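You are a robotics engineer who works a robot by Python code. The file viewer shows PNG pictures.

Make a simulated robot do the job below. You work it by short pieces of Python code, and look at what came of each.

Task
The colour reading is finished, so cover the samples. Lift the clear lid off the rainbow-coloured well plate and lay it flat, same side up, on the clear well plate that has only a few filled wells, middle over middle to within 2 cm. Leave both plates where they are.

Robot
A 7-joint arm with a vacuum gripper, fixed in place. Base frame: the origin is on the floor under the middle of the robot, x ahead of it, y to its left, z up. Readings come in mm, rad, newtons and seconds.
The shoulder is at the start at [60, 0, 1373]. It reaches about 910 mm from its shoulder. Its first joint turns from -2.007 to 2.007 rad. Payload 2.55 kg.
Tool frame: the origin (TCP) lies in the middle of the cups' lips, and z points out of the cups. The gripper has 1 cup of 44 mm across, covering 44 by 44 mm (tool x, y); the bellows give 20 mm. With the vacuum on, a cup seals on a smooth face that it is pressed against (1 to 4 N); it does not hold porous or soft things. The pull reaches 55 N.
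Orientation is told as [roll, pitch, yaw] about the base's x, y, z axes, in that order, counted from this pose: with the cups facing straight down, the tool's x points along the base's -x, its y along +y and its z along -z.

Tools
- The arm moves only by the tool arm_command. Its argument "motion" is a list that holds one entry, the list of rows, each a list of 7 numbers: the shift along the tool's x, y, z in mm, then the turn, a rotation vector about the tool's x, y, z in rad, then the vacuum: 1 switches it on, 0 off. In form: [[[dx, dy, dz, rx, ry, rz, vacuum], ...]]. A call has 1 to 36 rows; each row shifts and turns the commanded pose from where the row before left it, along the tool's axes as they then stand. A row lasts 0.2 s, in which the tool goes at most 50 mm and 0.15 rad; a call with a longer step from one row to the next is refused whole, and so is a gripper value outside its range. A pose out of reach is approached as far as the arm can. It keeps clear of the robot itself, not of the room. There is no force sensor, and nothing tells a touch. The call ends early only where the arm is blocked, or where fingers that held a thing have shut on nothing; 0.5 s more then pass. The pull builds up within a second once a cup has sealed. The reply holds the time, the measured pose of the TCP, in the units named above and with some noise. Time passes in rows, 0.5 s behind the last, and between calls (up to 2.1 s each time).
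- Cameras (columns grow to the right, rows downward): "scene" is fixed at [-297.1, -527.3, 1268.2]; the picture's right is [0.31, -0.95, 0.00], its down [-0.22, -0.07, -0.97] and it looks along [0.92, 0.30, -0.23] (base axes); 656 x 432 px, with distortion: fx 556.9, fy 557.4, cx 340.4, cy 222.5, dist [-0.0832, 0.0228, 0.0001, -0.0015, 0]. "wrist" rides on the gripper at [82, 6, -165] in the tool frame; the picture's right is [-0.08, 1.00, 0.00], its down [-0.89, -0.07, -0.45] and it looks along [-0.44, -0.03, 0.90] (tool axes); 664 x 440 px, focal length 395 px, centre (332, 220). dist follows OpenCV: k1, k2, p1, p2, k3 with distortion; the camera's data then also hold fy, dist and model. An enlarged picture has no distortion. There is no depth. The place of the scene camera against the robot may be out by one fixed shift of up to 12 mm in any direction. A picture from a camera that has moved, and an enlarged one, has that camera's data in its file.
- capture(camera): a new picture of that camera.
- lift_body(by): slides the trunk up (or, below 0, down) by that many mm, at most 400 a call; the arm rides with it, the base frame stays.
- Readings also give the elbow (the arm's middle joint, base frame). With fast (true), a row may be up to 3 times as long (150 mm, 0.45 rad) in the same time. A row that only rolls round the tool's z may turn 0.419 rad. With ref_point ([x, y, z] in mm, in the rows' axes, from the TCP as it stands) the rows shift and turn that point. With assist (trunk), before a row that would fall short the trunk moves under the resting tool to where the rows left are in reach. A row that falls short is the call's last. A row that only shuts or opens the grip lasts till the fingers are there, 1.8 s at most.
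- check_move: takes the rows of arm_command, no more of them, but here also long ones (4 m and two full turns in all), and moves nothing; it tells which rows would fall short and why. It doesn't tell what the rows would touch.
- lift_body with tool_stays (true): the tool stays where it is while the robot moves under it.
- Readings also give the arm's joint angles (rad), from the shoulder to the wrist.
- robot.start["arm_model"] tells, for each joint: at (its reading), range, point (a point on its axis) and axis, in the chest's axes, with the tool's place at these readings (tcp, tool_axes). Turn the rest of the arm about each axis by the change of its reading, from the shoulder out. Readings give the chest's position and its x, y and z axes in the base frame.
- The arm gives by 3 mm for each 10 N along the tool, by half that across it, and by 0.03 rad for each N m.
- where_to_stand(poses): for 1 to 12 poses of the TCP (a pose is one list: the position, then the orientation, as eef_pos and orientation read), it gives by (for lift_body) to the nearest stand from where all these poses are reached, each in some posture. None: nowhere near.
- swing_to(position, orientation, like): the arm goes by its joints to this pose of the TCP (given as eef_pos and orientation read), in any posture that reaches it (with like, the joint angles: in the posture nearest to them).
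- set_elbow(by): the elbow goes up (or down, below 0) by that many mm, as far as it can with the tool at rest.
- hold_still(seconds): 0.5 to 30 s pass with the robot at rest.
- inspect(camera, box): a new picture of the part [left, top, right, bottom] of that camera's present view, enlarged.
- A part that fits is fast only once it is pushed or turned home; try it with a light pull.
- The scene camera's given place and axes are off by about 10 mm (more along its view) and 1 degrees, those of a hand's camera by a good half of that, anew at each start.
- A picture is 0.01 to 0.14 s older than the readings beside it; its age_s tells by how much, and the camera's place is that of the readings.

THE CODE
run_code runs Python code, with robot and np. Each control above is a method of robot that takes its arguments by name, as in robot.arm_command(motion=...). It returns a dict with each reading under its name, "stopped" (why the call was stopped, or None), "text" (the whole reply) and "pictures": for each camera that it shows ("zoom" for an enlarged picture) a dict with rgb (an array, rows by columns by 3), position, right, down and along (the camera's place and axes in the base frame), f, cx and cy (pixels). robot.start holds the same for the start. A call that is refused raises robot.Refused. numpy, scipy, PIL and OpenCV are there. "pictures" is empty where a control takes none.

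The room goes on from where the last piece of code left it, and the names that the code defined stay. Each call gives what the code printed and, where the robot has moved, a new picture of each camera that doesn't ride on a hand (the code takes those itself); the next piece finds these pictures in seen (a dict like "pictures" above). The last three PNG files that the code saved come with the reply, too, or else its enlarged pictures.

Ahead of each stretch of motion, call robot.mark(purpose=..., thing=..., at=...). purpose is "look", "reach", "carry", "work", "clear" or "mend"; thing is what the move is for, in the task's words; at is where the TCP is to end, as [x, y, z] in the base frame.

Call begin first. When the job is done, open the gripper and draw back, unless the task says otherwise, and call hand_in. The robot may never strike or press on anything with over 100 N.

Request:
begin()

```text
The code runs in /workdir/runs/start0.
time: 0.0
eef_pos: [390.5, 8.6, 1166.3]
orientation: [-0.001, 0.001, 0.0]
joint angles: [-0.024, 0.188, 0.101, 2.194, 0.0, 0.658, 0.024]
elbow: [167.3, 4.5, 1669.5]
trunk travel left (down, up): [-925.0, 65.0]
chest position: [0.4, 1.4, 1373.0]
chest axes: [[1.0, 0.0, -0.0004], [0.0, 1.0, -0.0011], [0.0004, 0.0011, 1.0]]
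at 0 s; pictures: scene
```

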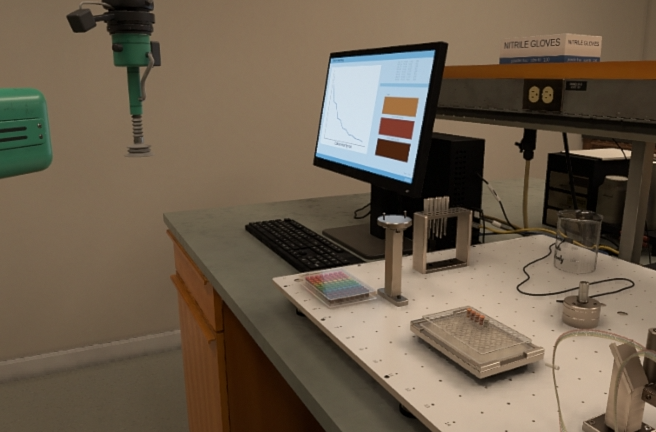

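```python
from PIL import Image
print(robot.start['text'])
print(robot.start['arm_model'])
def save(p,n): Image.fromarray(np.asarray(p['rgb']).astype(np.uint8)).save(n)
def meta(p): return {k:v for k,v in p.items() if k!='rgb'}
sc=robot.capture(camera='scene')['pictures']['scene']; print(meta(sc))
w0=robot.capture(camera='wrist')['pictures']['wrist']; save(w0,'w0.png'); print(meta(w0))
z1=robot.inspect(camera='scene',box=[285,250,395,322])['pictures']['zoom']; save(z1,'z1.png'); print(meta(z1))
z2=robot.inspect(camera='scene',box=[400,285,555,387])['pictures']['zoom']; save(z2,'z2.png'); print(meta(z2))
```

```text
time: 0.0
eef_pos: [390.5, 8.6, 1166.3]
orientation: [-0.001, 0.001, 0.0]
joint angles: [-0.024, 0.188, 0.101, 2.194, 0.0, 0.658, 0.024]
elbow: [167.3, 4.5, 1669.5]
trunk travel left (down, up): [-925.0, 65.0]
chest position: [0.4, 1.4, 1373.0]
chest axes: [[1.0, 0.0, -0.0004], [0.0, 1.0, -0.0011], [0.0004, 0.0011, 1.0]]
{'at': [-0.02443, 0.18762, 0.10053, 2.19458, 0.0, 0.65869, 0.02426], 'range': [[-1.95477, 1.95477], [-0.31416, 2.70526], [-0.45379, 1.65806], [0.03491, 2.56563], [-2.86234, 2.86234], [-2.00713, 0.95993], [-3.00197, 3.00197]], 'point': [[59.4, -1.4, -99.8], [59.4, -1.5, 0.2], [88.6, -1.0, 154.4], [167.4, 0.8, 294.6], [257.6, 3.1, 236.5], [389.2, 6.5, 66.5], [389.3, 6.5, -3.5]], 'axis': [[0.0004, 0.0011, -1.0], [-0.0244, 0.9997, 0.0011], [-0.0244, 0.9997, 0.0011], [-0.0244, 0.9997, 0.0011], [0.6123, 0.0158, -0.7905], [-0.0244, 0.9997, 0.0011], [0.0004, 0.0012, -1.0]], 'slides': [False, False, False, False, False, False, False], 'tcp': [389.4, 6.8, -206.5], 'tool_axes': [[-1.0, -0.0001, -0.0004], [-0.0001, 1.0, 0.0012], [0.0004, 0.0012, -1.0]]}
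{'position': array([-297.1, -527.3, 1268.2]), 'right': array([ 0.3125, -0.9499,  0.    ]), 'down': array([-0.2208, -0.0727, -0.9726]), 'along': array([ 0.9239,  0.304 , -0.2325]), 'f': 556.9, 'cx': 340.4, 'cy': 222.5, 'fy': 557.4, 'dist': array([-0.0832,  0.0228,  0.0001, -0.0015,  0.    ]), 'model': 'radial', 'age_s': 0.026}
{'position': array([ 309. ,   16.7, 1329.9]), 'right': array([ 0.0785,  0.9969, -0.0012]), 'down': array([ 0.8921, -0.0698,  0.4465]), 'along': array([ 0.445 , -0.0361, -0.8948]), 'f': 395.2, 'cx': 332.0, 'cy': 220.0, 'age_s': 0.049}
{'position': array([-297.1, -527.3, 1268.2]), 'right': array([ 0.3125, -0.9499,  0.    ]), 'down': array([-0.2208, -0.0727, -0.9726]), 'along': array([ 0.9239,  0.304 , -0.2325]), 'f': 3309.7, 'cx': 330.0, 'cy': -159.4, 'age_s': 0.026}
{'position': array([-297.1, -527.3, 1268.2]), 'right': array([ 0.3125, -0.9499,  0.    ]), 'down': array([-0.2208, -0.0727, -0.9726]), 'along': array([ 0.9239,  0.304 , -0.2325]), 'f': 2290.9, 'cx': -245.8, 'cy': -255.3, 'age_s': 0.026}
at 0 s; pictures: w0.png, z1.png, z2.png
```

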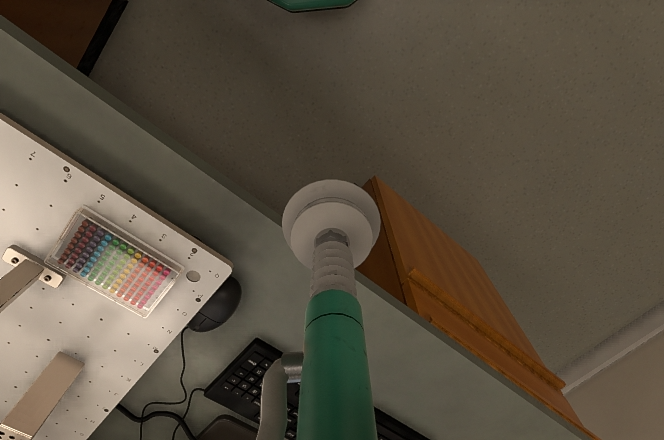

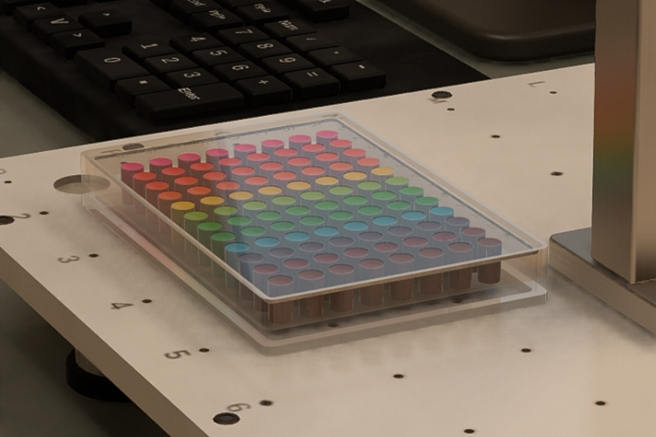

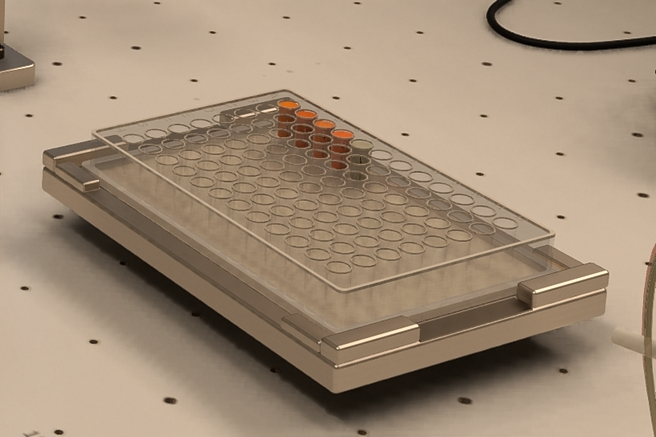

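```python
wz=robot.inspect(camera='wrist',box=[25,195,205,325])['pictures']['zoom']; print(meta(wz), wz['rgb'].shape)
def save2(p,n,s=2):
    im=Image.fromarray(np.asarray(p['rgb']).astype(np.uint8)); im.resize((im.width*s,im.height*s),Image.BICUBIC).save(n)
save2(wz,'wz.png'); save2(z1,'z1.png'); save2(z2,'z2.png'); print(z1['rgb'].shape,z2['rgb'].shape)
```

```text
{'position': array([ 309. ,   16.7, 1329.9]), 'right': array([ 0.0785,  0.9969, -0.0012]), 'down': array([ 0.8921, -0.0698,  0.4465]), 'along': array([ 0.445 , -0.0361, -0.8948]), 'f': 1337.7, 'cx': 1066.5, 'cy': 84.6, 'age_s': 0.049} (440, 664, 3)
(437, 656, 3) (437, 656, 3)
at 0 s; pictures: wz.png, z1.png, z2.png
```

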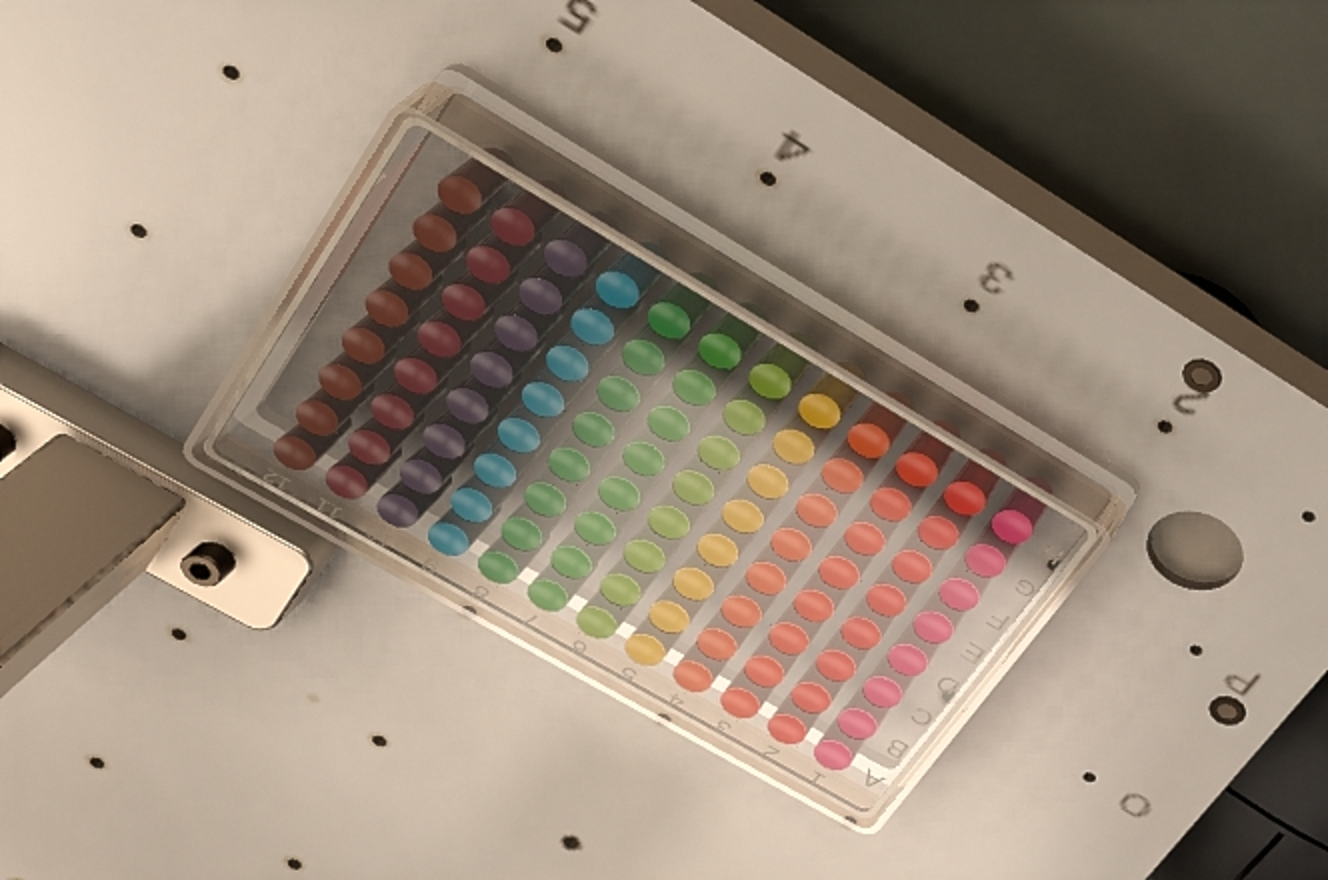

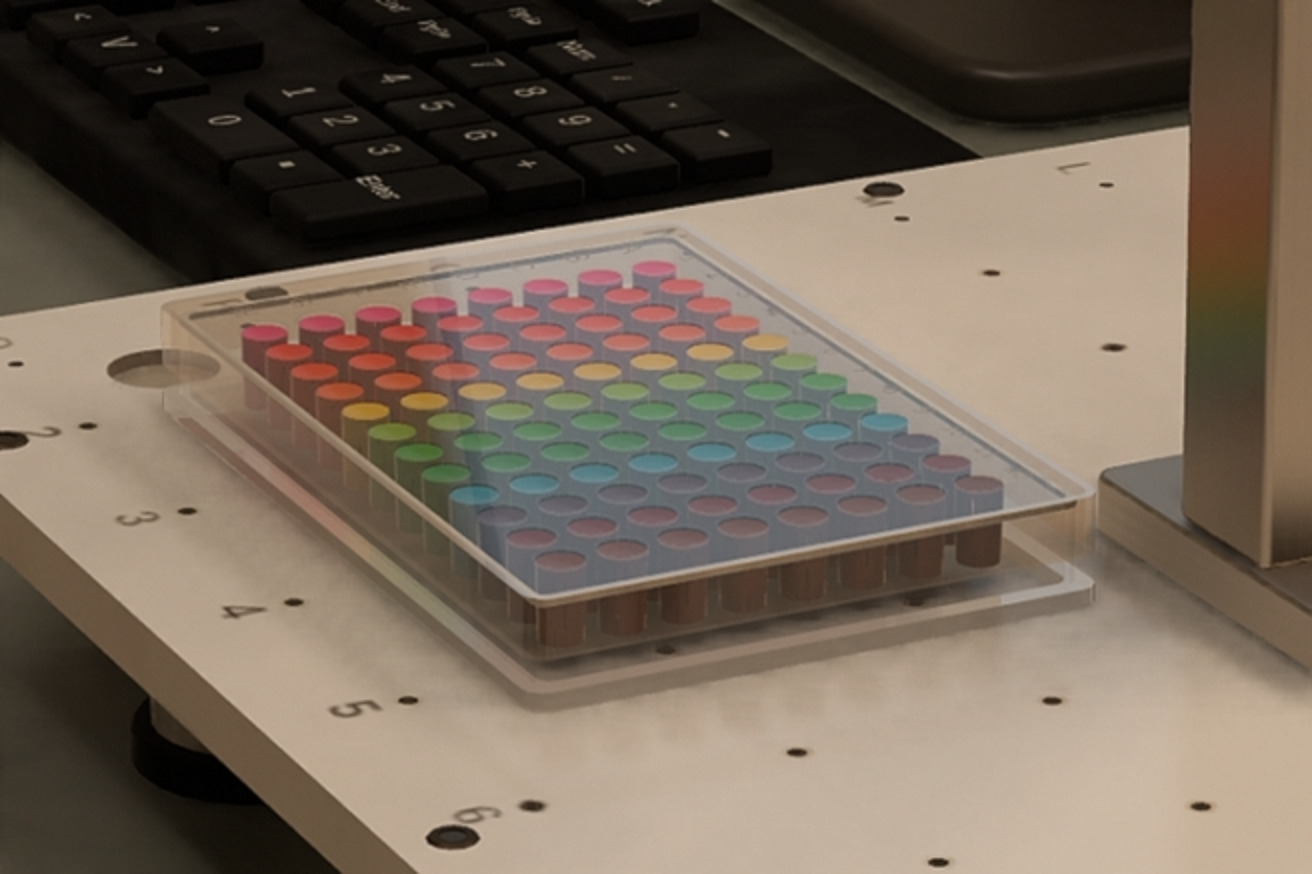

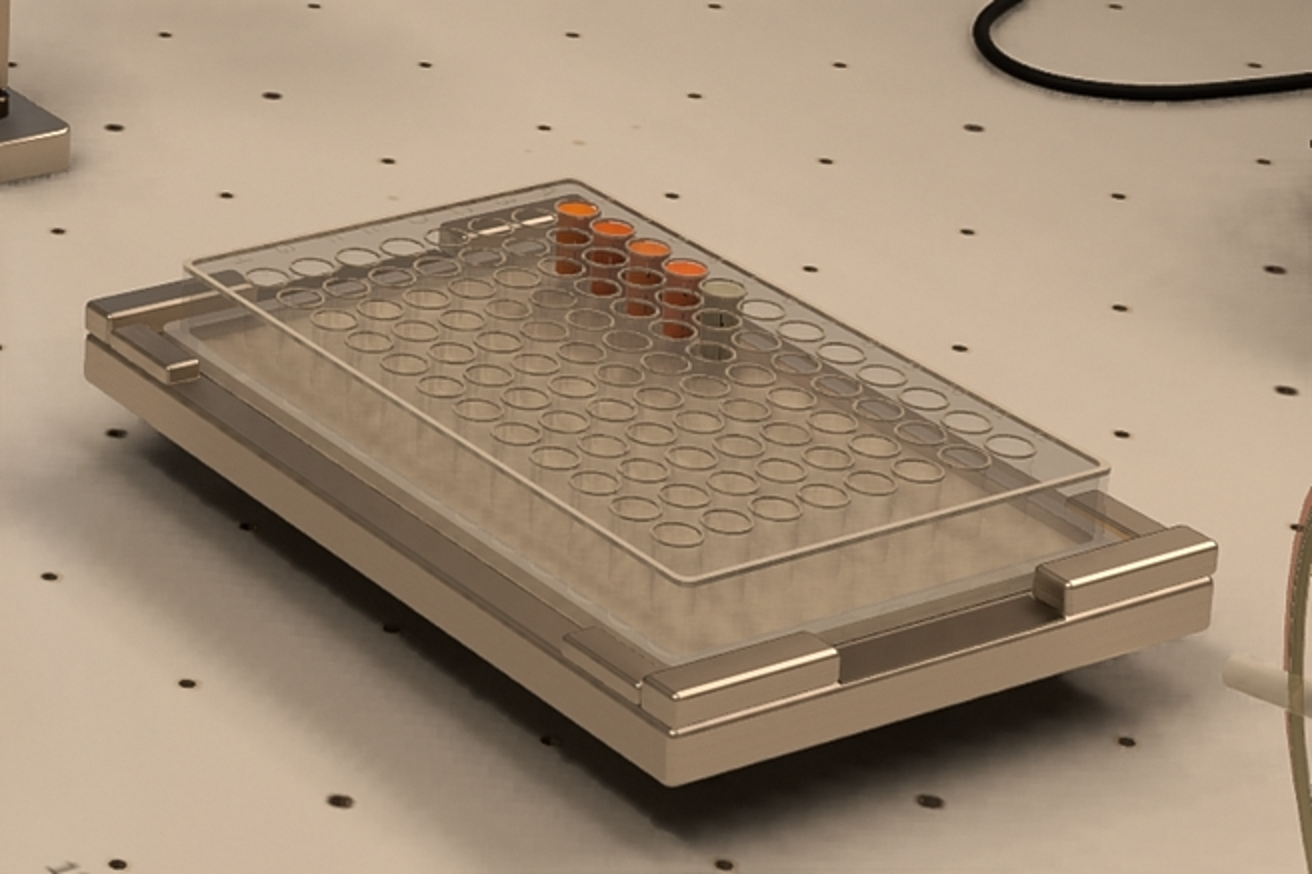

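```python
def ray(p,u,v,s=2):
    u=(u+0.5)/s-0.5; v=(v+0.5)/s-0.5
    d=np.array(p['along'])+np.array(p['right'])*(u-p['cx'])/p['f']+np.array(p['down'])*(v-p['cy'])/p['f']
    return np.array(p['position'],float), d/np.linalg.norm(d)
def tri(rs):
    A=np.zeros((3,3));b=np.zeros(3)
    for o,d in rs:
        M=np.eye(3)-np.outer(d,d);A+=M;b+=M@o
    x=np.linalg.solve(A,b)
    return x,[np.linalg.norm(np.cross(x-o,d)) for o,d in rs]
def onz(r,z): o,d=r; return o+d*(z-o[2])/d[2]
np.set_printoptions(precision=2,suppress=True)
C={'H1':((1012,526),(264,333)),'A1':((833,755),(654,269)),'H12':((459,194),(560,560)),'A12':((294,452),(979,484)),
'h5':((554,45),(408,700)),'h4':((768,179),(294,602)),'h3':((971,305),(187,511)),'h2':((1165,427),(88,426)),'big':((1195,550),(163,368)),
'cH12':((405,108),(537,605)),'cA12':((185,460),(1098,494)),'cA1':((873,836),(680,225)),'cH1':((1112,535),(160,303))}
P={}
for k,(a,b) in C.items():
    P[k],e=tri([ray(wz,*a),ray(z1,*b)]); print(k,P[k],np.array(e))
for a,b in [('H1','A1'),('H12','A12'),('H1','H12'),('A1','A12'),('h5','h4'),('h4','h3'),('h3','h2'),('cH1','cA1'),('cH12','cA12'),('cH1','cH12'),('cA1','cA12')]:
    d=P[b]-P[a]; print(a,b,np.linalg.norm(d),np.degrees(np.arctan2(d[1],d[0])))
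```

```text
H1 [ 546.32 -190.24  955.55] [0.83 0.83]
A1 [ 591.27 -234.48  955.52] [0.7 0.7]
H12 [ 477.84 -259.76  954.86] [1.8 1.8]
A12 [ 522.51 -304.22  954.81] [1.64 1.64]
h5 [ 459.36 -245.48  940.71] [2.09 2.09]
h4 [ 485.44 -219.12  941.04] [1.68 1.68]
h3 [ 511.15 -192.77  941.48] [1.27 1.27]
h2 [ 537.18 -166.46  941.86] [0.91 0.91]
big [ 562.47 -167.44  942.14] [0.58 0.58]
cH12 [ 462.32 -262.29  954.93] [2.19 2.19]
cA12 [ 521.65 -321.29  955.99] [2. 2.]
cA1 [ 609.23 -232.46  956.35] [0.4 0.4]
cH1 [ 548.3  -173.16  957.51] [0.66 0.66]
H1 A1 63.05722970687 -44.54239007797559
H12 A12 63.0242683984868 -44.86857821859451
H1 H12 97.58313153679548 -134.56865375732696
A1 A12 97.94208111518915 -134.58844490054634
h5 h4 37.088666080441605 45.300956874869314
h4 h3 36.816973695501304 45.70728169950458
h3 h2 37.010989359039336 45.30829670024548
cH1 cA1 85.03664813949453 -44.222837101349874
cH12 cA12 83.67728463525306 -44.843399499622414
cH1 cH12 123.86211753712675 -133.9683109793711
cA1 cA12 124.7434592910646 -134.59618395963093
at 0 s; pictures: none, as the robot has not moved
```

```python
from scipy.optimize import least_squares
from scipy.spatial.transform import Rotation as Rot
def proj(p,X,s=2):
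    d=np.asarray(X,float)-p['position']; z=d@p['along']
    u=p['cx']+p['f']*(d@p['right'])/z; v=p['cy']+p['f']*(d@p['down'])/z
    return np.stack([(u+.5)*s-.5,(v+.5)*s-.5],-1)
def fitplate(p,px,loc,x0,s=2):
    def f(x):
        R=Rot.from_euler('z',x[3]).as_matrix()
        return (proj(p,np.array(loc)@R.T+x[:3],s)-np.array(px)).ravel()
    r=least_squares(f,x0); return r.x,r.fun
W=[(49.5,-31.5,0),(49.5,31.5,0),(-49.5,31.5,0),(-49.5,-31.5,0)] #A1,H1,H12,A12
x,e=fitplate(z2,[(577,210),(266,279),(678,534),(1012,446)],W,[500,-470,970,.78]);print('clear',x,np.degrees(x[3]),e)
for c in [(182,263),(572,177),(1113,469),(682,585)]: print(onz(ray(z2,*c),x[2]))
for p,i in((wz,0),(z1,1)):
    x,e=fitplate(p,[C[k][i] for k in('A1','H1','H12','A12')],W,[530,-250,955,.78]);print(x,np.degrees(x[3]),e)
for c in [(340,801),(187,684),(49,577),(549,741),(391,628),(246,526),(116,433),(724,864),(930,801),(1127,742)]: print(onz(ray(z2,*c),941))
z3=robot.inspect(camera='scene',box=[330,180,510,320])['pictures']['zoom']; save2(z3,'z3.png')
z4=robot.inspect(camera='scene',box=[380,230,656,432])['pictures']['zoom']; save2(z4,'z4.png')
z5=robot.inspect(camera='scene',box=[30,0,260,175])['pictures']['zoom']; save2(z5,'z5.png')
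```

```text
clear [ 377.07 -485.72  974.76    0.78] 44.61981800101878 [ 0.55  2.64 -1.31  1.18 -0.73 -2.49  1.48 -0.83]
[ 392.87 -414.7   974.76]
[ 450.   -470.92  974.76]
[ 360.05 -556.69  974.76]
[ 303.17 -499.9   974.76]
[ 537.32 -250.54  952.27    0.8 ] 45.564450357473355 [ 0.93  0.34 -1.04  1.84 -1.67 -1.13  1.9  -0.95]
[ 530.83 -247.51  955.52    0.78] 44.571563395976376 [ 1.13  3.44 -1.43  1.5  -1.05 -2.81  1.4  -1.65]
[ 290.54 -456.27  941.  ]
[ 317.34 -430.03  941.  ]
[ 344.46 -403.86  941.  ]
[ 316.83 -482.29  941.  ]
[ 344.21 -456.17  941.  ]
[ 371.31 -429.85  941.  ]
[ 398.49 -403.91  941.  ]
[ 290.  -508.4  941. ]
[ 316.32 -534.62  941.  ]
[ 342.42 -561.01  941.  ]
at 0 s; pictures: z3.png, z4.png, z5.png
```

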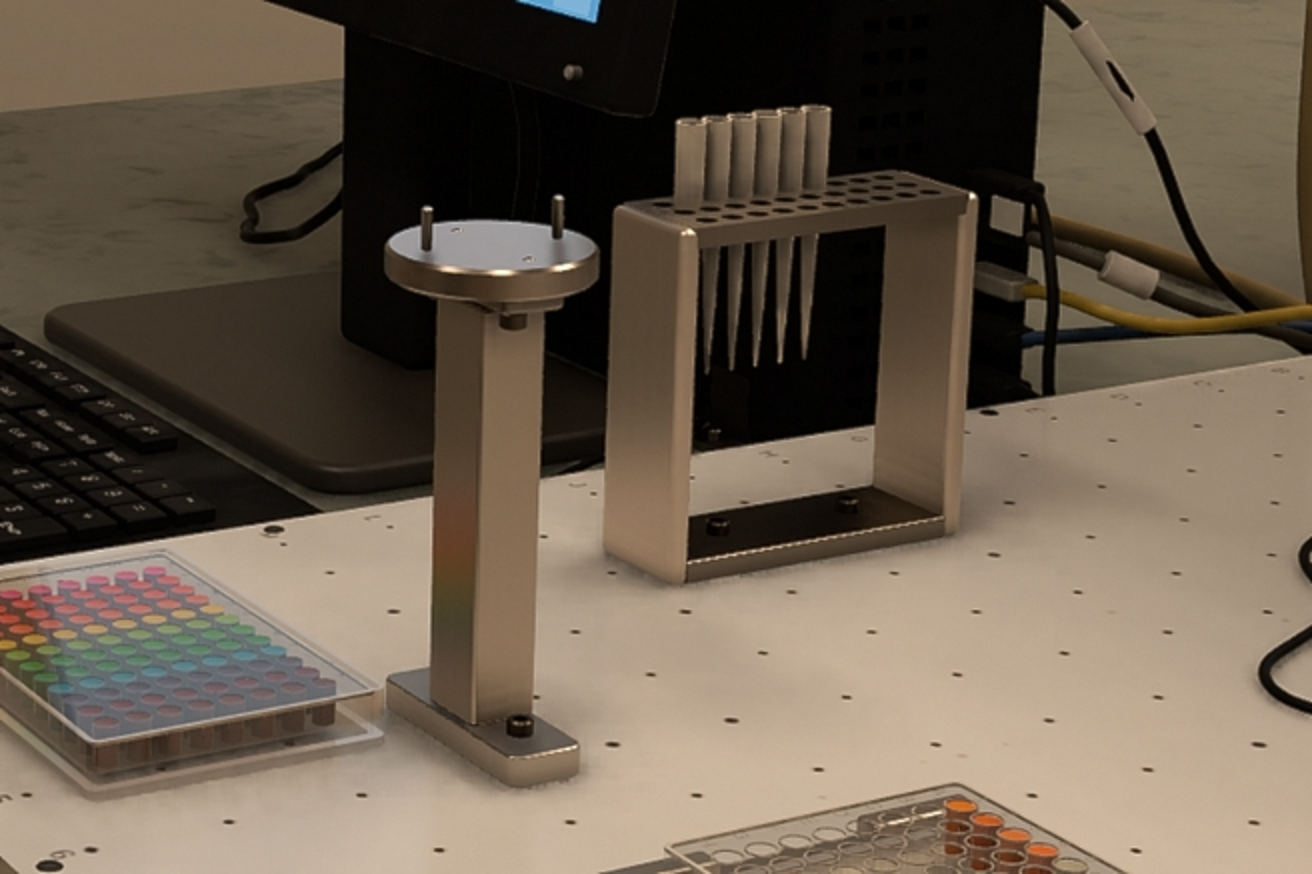

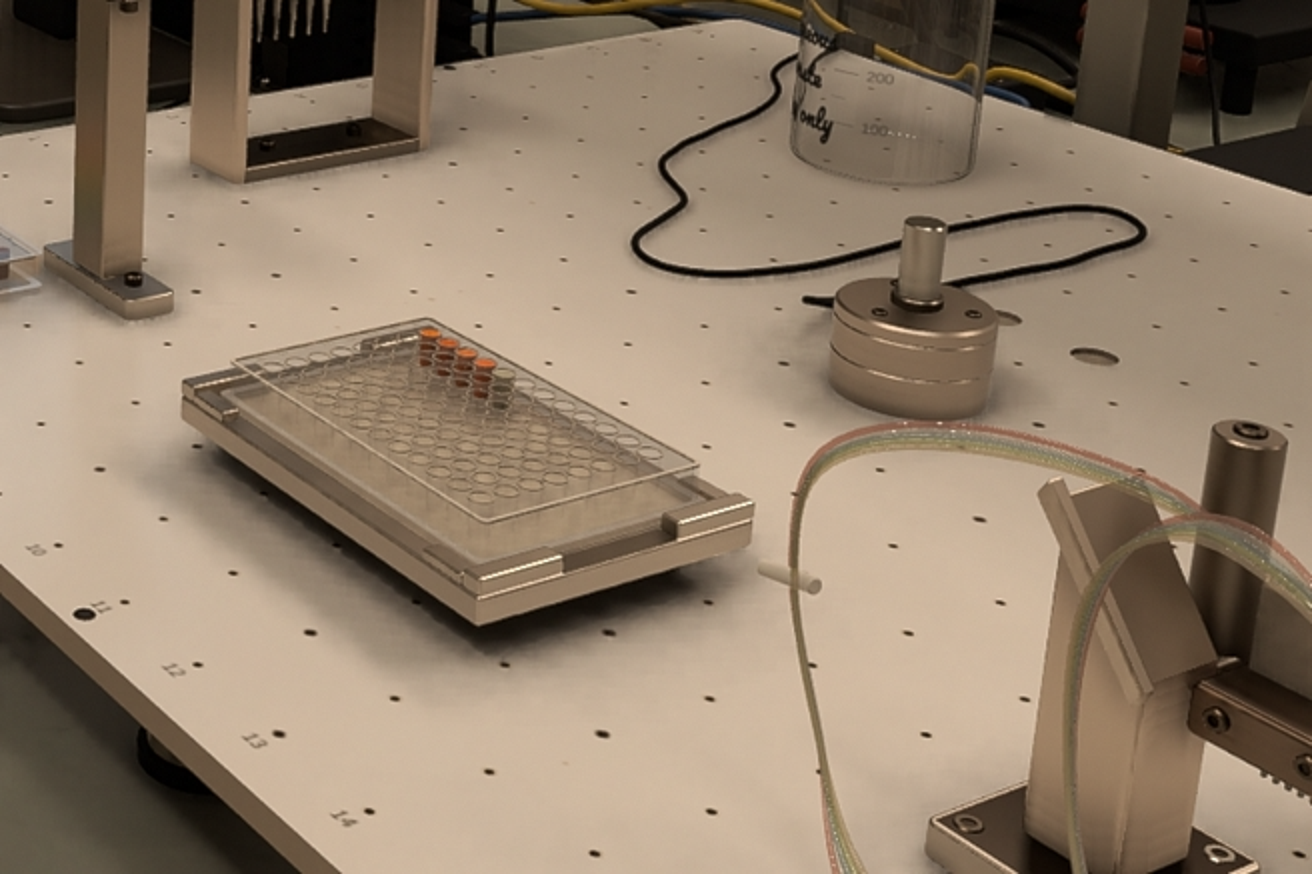

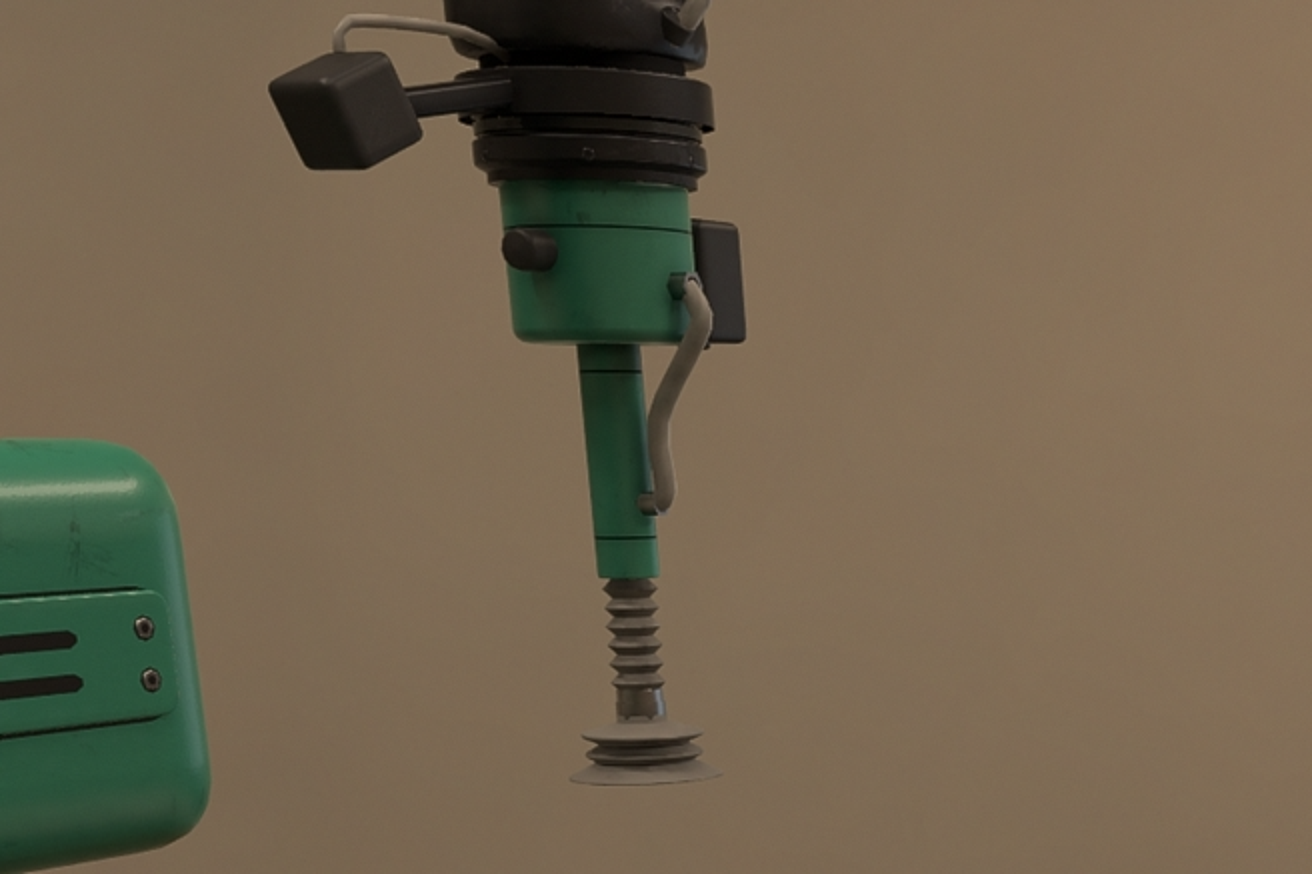

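```python
print('tcp in z5',proj(z5,[390.5,8.6,1166.3]))
for c in [(388,708),(515,788),(580,773)]: print('postbase',onz(ray(z3,*c),941))
pb=onz(ray(z3,482,708),951); print(pb)
def atxy(r,xy):
    o,d=r; t=((np.array(xy)-o[:2])@d[:2])/(d[:2]@d[:2]); return o+t*d
for c in [(492,245),(385,250),(600,250),(558,196)]: print('posttop',atxy(ray(z3,*c),pb[:2]))
for c in [(605,550),(685,585),(958,533)]: print('rack',onz(ray(z3,*c),941))
for zz in (905,920):print('monitor stand',onz(ray(z3,400,370),zz+10),onz(ray(z3,340,492),zz))
def Rtool(ori): return Rot.from_euler('xyz',ori).as_matrix()@np.diag([-1.,1,-1])
R0=Rtool([0,0,0])
pts=np.array([[390.5,8.6,1166.3],[535,-248,1030],[535,-248,950],[535,-248,1000],[440,-270,1030],[377,-486,1030],[377,-486,975],[377,-486,1120]])
rows=[list(R0.T@d)+[0,0,0,0] for d in np.diff(pts,axis=0)]
print(robot.check_move(motion=[rows])['text'])
```

```text
tcp in z5 [663.27 805.2 ]
postbase [ 541.78 -315.71  941.  ]
postbase [ 497.42 -359.9   941.  ]
postbase [ 512.34 -373.34  941.  ]
[ 523.71 -345.18  951.  ]
posttop [ 523.66 -345.   1073.47]
posttop [ 517.07 -319.23 1071.77]
posttop [ 528.63 -371.27 1073.  ]
posttop [ 526.84 -360.69 1086.38]
rack [ 692.6  -344.64  941.  ]
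rack [ 667.37 -373.35  941.  ]
rack [ 743.2  -444.82  941.  ]
monitor stand [ 968.97 -210.54  915.  ] [ 837.28 -222.31  905.  ]
monitor stand [ 915.2 -224.   930. ] [ 790.43 -234.91  920.  ]
would fall short: row 7 (row 7: joint 6 at its end (1 is at the shoulder); short by 61.0 mm and 0.0 rad; no clear posture reaches the last pose from here; it does with the tool turned by [-0.262, 0.0, 0.0] rad about the base axes; with assist the robot looks for a place from which the rows are in reach)
at 0 s; pictures: scene
```

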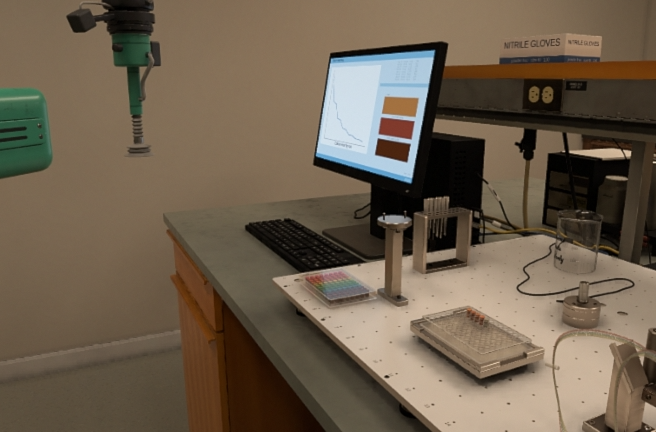

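```python
cmd=np.array([390.5,8.6,1166.3])
def path_rows(poly,vac,vmax=40,rot=(0,0,0),R=R0,n=None):
    poly=np.array(poly,float); s=np.r_[0,np.cumsum(np.linalg.norm(np.diff(poly,axis=0),axis=1))]
    if n is None: n=max(3,int(np.ceil(s[-1]*1.5/vmax)))
    t=np.linspace(0,1,n+1); u=3*t**2-2*t**3
    Q=np.stack([np.interp(u*s[-1],s,poly[:,i]) for i in range(3)],1)
    rows=[];Rc=R.copy()
    for i in range(n):
        rv=np.array(rot)*(u[i+1]-u[i])
        rows.append([float(a) for a in Rc.T@(Q[i+1]-Q[i])]+[float(a) for a in rv]+[vac])
        Rc=Rc@Rot.from_rotvec(rv).as_matrix()
    return rows
def bez(c,n=100):
    from math import comb
    c=np.array(c,float);k=len(c)-1;t=np.linspace(0,1,n)[:,None]
    return sum(comb(k,i)*t**i*(1-t)**(k-i)*c[i] for i in range(k+1))
goal=np.array([536,-247,1005.])
rows=path_rows(bez([cmd,[470,-130,1120],[536,-247,1075],goal]),0,vmax=45)
ck=robot.check_move(motion=[rows])['text']; print(len(rows),ck)
if 'would fall short' not in ck:
    robot.mark(purpose='reach',thing='clear lid',at=[536,-247,955])
    r=robot.arm_command(motion=[rows]); print(r['text'])
    w1=robot.capture(camera='wrist')['pictures']['wrist']; save2(w1,'w1.png'); print(meta(w1))
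    z6=robot.inspect(camera='scene',box=[270,225,420,325])['pictures']['zoom']; save2(z6,'z6.png')
```

```text
12 every row is in reach
time: 3.0
eef_pos: [535.0, -248.7, 1004.2]
orientation: [-0.001, 0.003, 0.0]
joint angles: [0.482, 1.059, 0.061, 1.272, -0.002, 0.747, -0.48]
elbow: [318.4, -136.3, 1484.7]
joints allow a turn about the tool's z of: [3.491, -2.443]
trunk travel left (down, up): [-925.0, 65.0]
chest position: [1.0, -0.5, 1372.9]
chest axes: [[1.0, 0.0, -0.0014], [0.0, 1.0, 0.0], [0.0014, 0.0, 1.0]]
{'position': array([ 453.6, -240.9, 1168. ]), 'right': array([ 0.08,  1.  , -0.  ]), 'down': array([ 0.89, -0.07,  0.45]), 'along': array([ 0.44, -0.04, -0.9 ]), 'f': 395.2, 'cx': 332.0, 'cy': 220.0, 'age_s': 0.033}
at 3 s; pictures: scene, w1.png, z6.png
```

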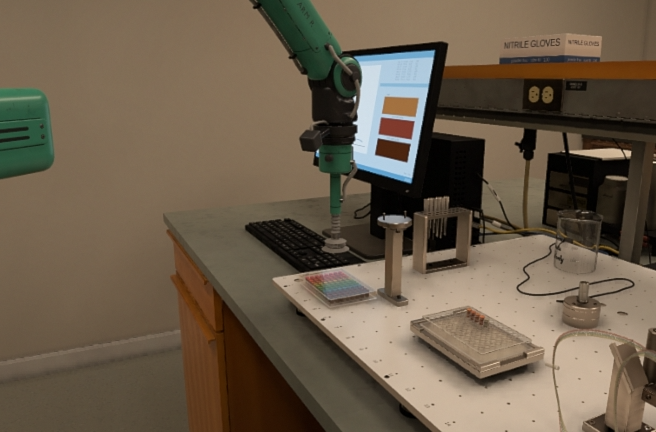

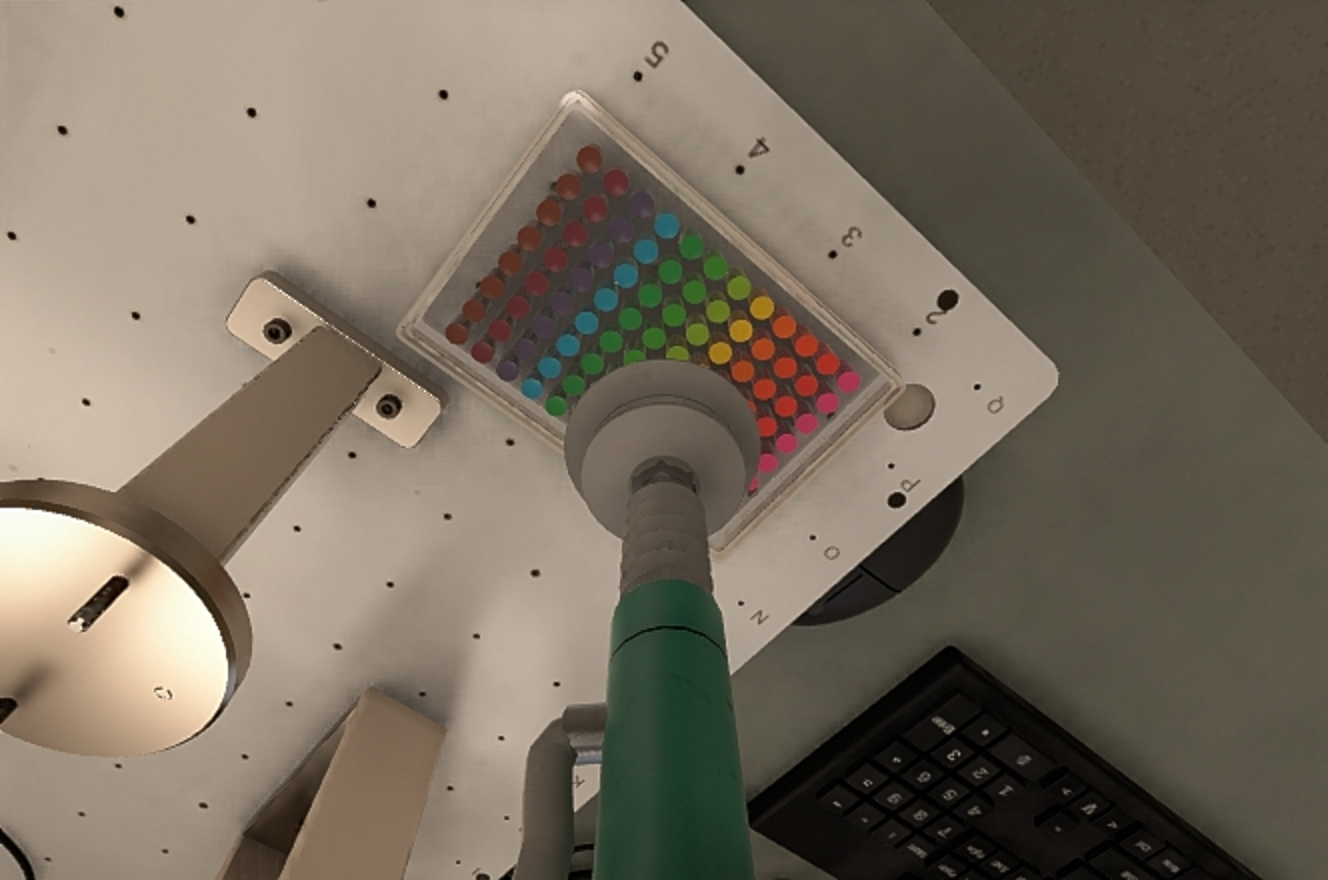

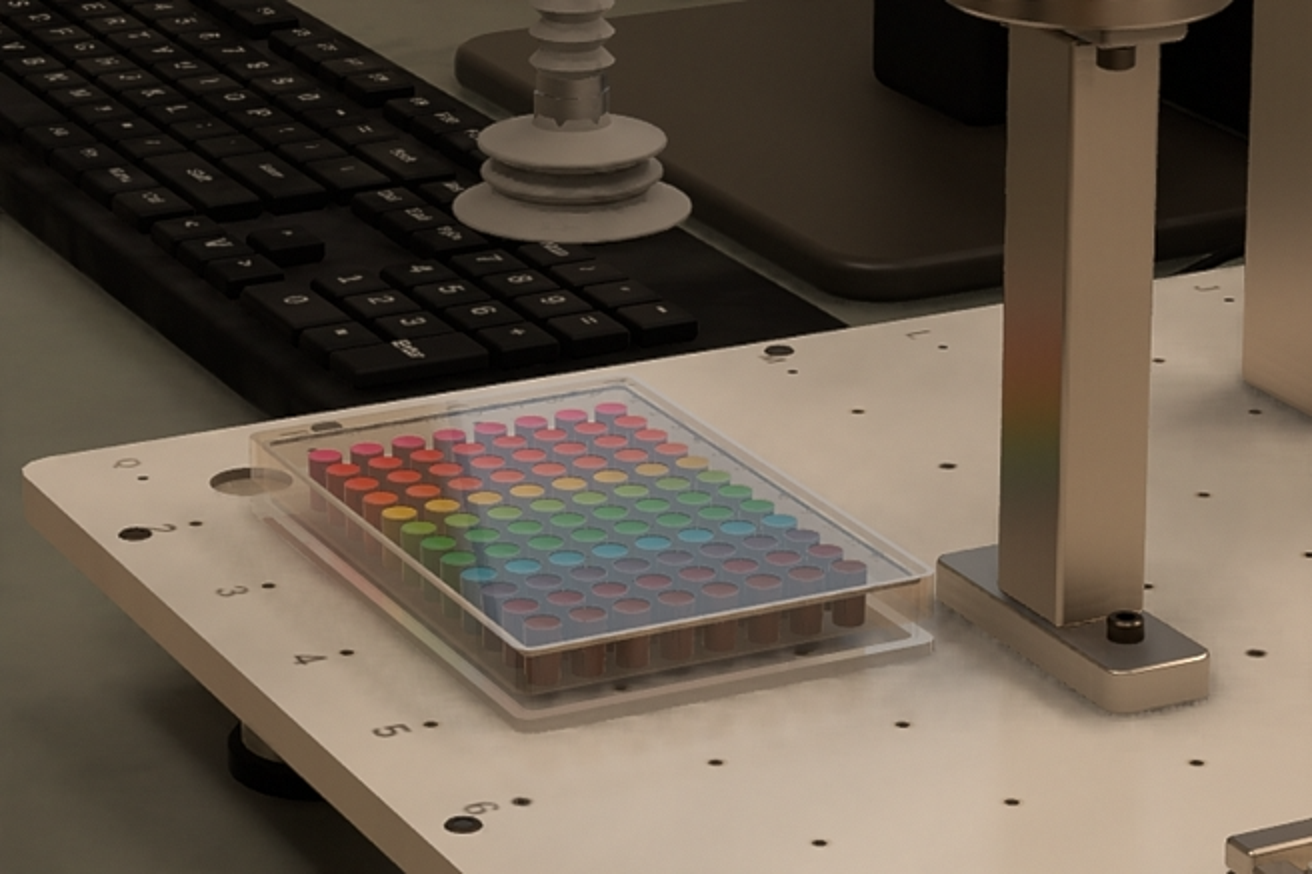

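```python
cmd=goal.copy()
print('tcp in z6',proj(z6,r['eef_pos']),'seen (572,207)', 'in w1',proj(w1,r['eef_pos']))
C1={'H1':(848,381),'H12':(589,158),'A12':(456,333),'h5':(638,76),'h4':(740,170),'h3':(833,254),'h2':(917,331),'big':(909,407),'cH12':(575,92),'cA12':(396,337),'cH1':(904,386),'cA1':(721,557)}
for k,a in C1.items():
    x,e=tri([ray(w1,*a),ray(wz,*C[k][0])]); x2,e2=tri([ray(w1,*a),ray(z1,*C[k][1])]); print(k,x,np.array(e),x2,np.array(e2))
x,e=fitplate(w1,[C1[k] for k in('H1','H12','A12')]+[(768,462),(532,389)],W[1:]+[(49.5,-4.5,0),(-22.5,-31.5,0)],[530,-250,955,.78]);print(x,np.degrees(x[3]),e)
wz1=robot.inspect(camera='wrist',box=[170,30,490,290])['pictures']['zoom']; save2(wz1,'wz1.png')
```

```text
tcp in z6 [590.86 258.31] seen (572,207) in w1 [660.25 441.37]
H1 [ 547.91 -193.67  950.84] [1.88 1.88] [ 542.83 -193.37  956.36] [2.22 2.22]
H12 [ 478.28 -262.16  954.87] [1.05 1.05] [ 476.64 -260.87  954.39] [1.96 1.96]
A12 [ 521.47 -304.69  956.89] [1.24 1.24] [ 520.44 -304.74  954.74] [1.1 1.1]
h5 [ 460.47 -248.5   940.02] [0.8 0.8] [ 458.87 -246.61  939.69] [2.46 2.46]
h4 [ 486.63 -222.51  938.83] [1.18 1.18] [ 484.44 -220.81  940.41] [2.48 2.48]
h3 [ 512.57 -196.23  937.8 ] [1.47 1.47] [ 509.46 -195.1   941.28] [2.5 2.5]
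h2 [ 538.99 -169.91  936.6 ] [1.86 1.86] [ 534.32 -169.75  942.2 ] [2.63 2.63]
big [ 564.73 -170.79  936.16] [1.87 1.87] [ 558.7  -171.17  943.15] [2.44 2.44]
cH12 [ 462.37 -263.55  957.  ] [0.86 0.86] [ 461.13 -262.77  954.03] [1.65 1.65]
cA12 [ 520.21 -320.66  959.71] [1.03 1.03] [ 519.97 -321.51  955.53] [1.19 1.19]
cH1 [ 550.81 -177.08  951.03] [1.95 1.95] [ 544.7  -177.17  958.33] [2.82 2.82]
cA1 [ 608.17 -234.28  952.98] [3.28 3.28] [ 599.97 -235.04  959.13] [0.15 0.15]
[ 535.5  -250.47  947.18    0.8 ] 45.58001026316416 [ 1.4   0.36 -1.26  0.68  0.74 -0.16 -0.73  0.37 -0.04 -1.32]
at 3 s; pictures: wz1.png
```

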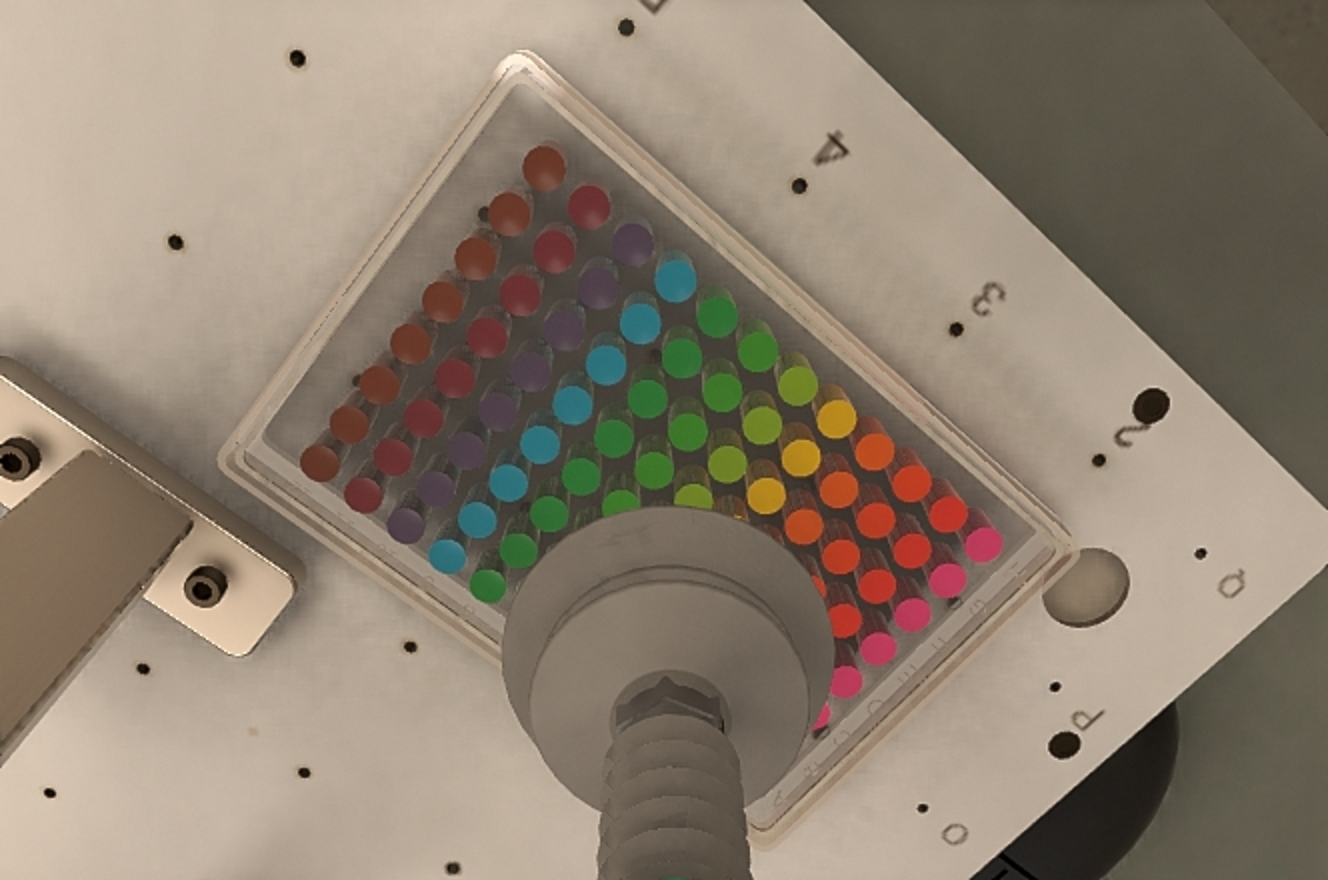

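```python
def corr(p,d):
    q=dict(p); B=np.stack([p['right'],p['down'],p['along']],1)
    q['position']=np.array(p['position'])+B@d[:3]; B2=B@Rot.from_rotvec(d[3:6]).as_matrix()
    q['right'],q['down'],q['along']=B2.T; return q
def well(n): return np.array([49.5-9*(int(n[1:])-1),-31.5+9*'ABCDEFGH'.index(n[0]),0])
def T(x,l): return Rot.from_euler('z',x[3]).apply(l)+x[:3]
obs=[] # (cam,pic,kind,local,px,sigma)
for k in('A1','H1','H12','A12'):
    obs+=[('w',wz,'p1',well(k),C[k][0],3),('s',z1,'p1',well(k),C[k][1],1.5)]
for k,a in {'H12':(544,167),'A12':(319,462),'H1':(983,545),'D1':(846,681),'A9':(447,556),'H9':(676,281),'H5':(836,419),'F5':(765,495)}.items(): obs.append(('w',wz1,'p1',well(k),a,2))
for k,a in zip(('A1','H1','H12','A12'),[(577,210),(266,279),(678,534),(1012,446)]): obs.append(('s',z2,'p2',well(k),a,1.5))
# board: index (number, letter offset from Q)
def hb(n,l): return np.array([-(n-5),-l,0.])
for n in (2,3,4,5):
    k='h%d'%n; obs+=[('w',wz,'b',hb(n,0),C[k][0],3),('s',z1,'b',hb(n,0),C[k][1],1.5),('w',w1,'b',hb(n,0),C1[k],1.5)]
def autoidx(X,z,pitch=37.5,o=(459.5,-247),yaw=np.radians(45)):
    l=Rot.from_euler('z',-yaw).apply([X[0]-o[0],X[1]-o[1],0])/pitch; return l
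for a in [(443,94),(251,112),(62,130),(119,12),(371,203),(190,219),(12,235),(135,315),(86,402),(510,442),(352,455),(447,517),(297,528),(535,573),(390,584),(977,386),(891,465),(813,537)]:
    l=autoidx(onz(ray(w1,*a),933),0,yaw=np.radians(45.5)); print(l[:2],end=' '); obs.append(('w',w1,'b',np.round(l),a,1.5))
print()
for p,L in ((z2,[(340,801),(187,684),(49,577),(549,741),(391,628),(246,526),(116,433),(724,864),(930,801),(1127,742),(1122,434),(960,348),(810,268),(672,195),(544,127),(425,65),(1286,390),(974,128),(226,195),(58,231)]),(z1,[(532,805),(797,752),(1052,700),(1200,806),(938,862),(1113,347),(991,272)])):
  for a in L:
    l=autoidx(onz(ray(p,*a),941),0,o=(455,-245),yaw=np.radians(44.5)); print(l[:2],end=' '); obs.append(('s',p,'b',np.round(l),a,1.5))
obs+=[('s',z5,'f',np.array([390.5,8.6,1166.3]),(646,776),3),('s',z6,'f',np.array([535.5,-248,1004.6]),(572,207),4)]
def res(v,obs):
    out=[]
    for c,p,k,l,a,sg in obs:
        q=corr(p,v[:6] if c=='s' else v[6:12])
        X={'p1':lambda:T(v[12:16],l),'p2':lambda:T(v[16:20],l),'b':lambda:T(v[20:24],l*v[24]),'f':lambda:l}[k]()
        out+=list((proj(q,X)-a)/sg)
    out+=list(v[:3]/12)+list(v[3:6]/.017)+list(v[6:9]/5)+list(v[9:12]/.01)
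    return np.array(out)
obs.append(('w',wz1,'f',np.array(r['eef_pos']),(667,645),6))
v0=np.r_[np.zeros(12),535,-250,948,.79,377,-486,967,.79,460,-248,933,.79,37.5]
S=least_squares(res,v0,args=(obs,),loss='soft_l1',x_scale='jac'); v=S.x
sd=np.sqrt(np.diag(np.linalg.inv(S.jac.T@S.jac)))
print('\nrms',np.sqrt(np.mean(S.fun**2)),np.abs(S.fun).max())
np.set_printoptions(precision=3)
for a,b in((0,6),(6,12),(12,16),(16,20),(20,25)): print(v[a:b],sd[a:b])
Ls=[]
for k,a in {'cH12':(520,54),'cA12':(219,464),'cH1':(1072,549),'cA1':(765,848)}.items():
    x,e=tri([ray(corr(wz1,v[6:12]),*a),ray(corr(wz,v[6:12]),*C[k][0]),ray(corr(z1,v[:6]),*C[k][1])]); print(k,x,np.array(e));Ls.append(x)
print(np.mean(Ls,0))
from PIL import ImageDraw
im=Image.open('wz1.png');d=ImageDraw.Draw(im)
th=np.linspace(0,2*np.pi,60)
for u in proj(corr(wz1,v[6:12]),np.array(r['eef_pos'])+22*np.stack([np.cos(th),np.sin(th),0*th],1)): d.ellipse([u[0]-2,u[1]-2,u[0]+2,u[1]+2],fill='blue')
im.save('ov.png')
```

```text
[-1.04 -1.05] [-2.06 -2.06] [-3.08 -3.08] [-3.07 -2.06] [-1.05 -2.06] [-2.07 -3.07] [-3.08 -4.09] [-2.07 -4.09] [-2.08 -5.11] [ 0.96 -3.07] [-0.05 -4.08] [ 0.96 -4.09] [-0.05 -5.09] [ 1.96 -4.07] [ 0.95 -5.09] [ 3.71 -0.05] [ 3.71 -1.05] [ 3.72 -2.05] 
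[-7.08 -0.94] [-6.08 -0.95] [-5.07 -0.96] [-7.06 -1.93] [-6.05 -1.95] [-5.05 -1.95] [-4.05 -1.97] [-8.06 -1.93] [-8.05 -2.92] [-8.05 -3.91] [-6.01 -5.93] [-5.   -5.95] [-3.98 -5.97] [-2.97 -5.98] [-1.95 -6.  ] [-0.95 -6.  ] [-6.   -6.93] [-2.95 -7.98] [-1.99 -3.99] [-2.   -2.99] [-1.03 -0.  ] [-1.02 -1.  ] [-1. -2.] [-2.02 -1.98] [-2.03 -0.98] [ 2.1  -4.04] [ 3.14 -4.06] 
rms 1.8751173949711186 10.546212180036491
[ 2.595 -2.486  4.223 -0.013  0.001  0.   ] [2.244 0.742 1.78  0.001 0.002 0.001]
[-1.577 -0.721  2.679 -0.002  0.011  0.018] [0.887 0.992 1.043 0.003 0.001 0.002]
[ 536.891 -249.129  944.032    0.778] [1.12  0.798 0.787 0.003]
[ 382.669 -488.38   966.068    0.781] [2.511 1.122 1.193 0.004]
[ 461.015 -246.871  929.982    0.779   37.506] [1.109 0.847 0.797 0.002 0.065]
cH12 [ 463.231 -263.45   944.592] [0.696 0.387 0.471]
cA12 [ 522.186 -323.306  945.291] [0.268 0.293 0.1  ]
cH1 [ 552.29  -175.313  945.465] [0.928 0.452 0.595]
cA1 [ 612.081 -234.765  944.694] [0.584 0.476 0.221]
[ 537.447 -249.208  945.011]
at 3 s; pictures: ov.png
```

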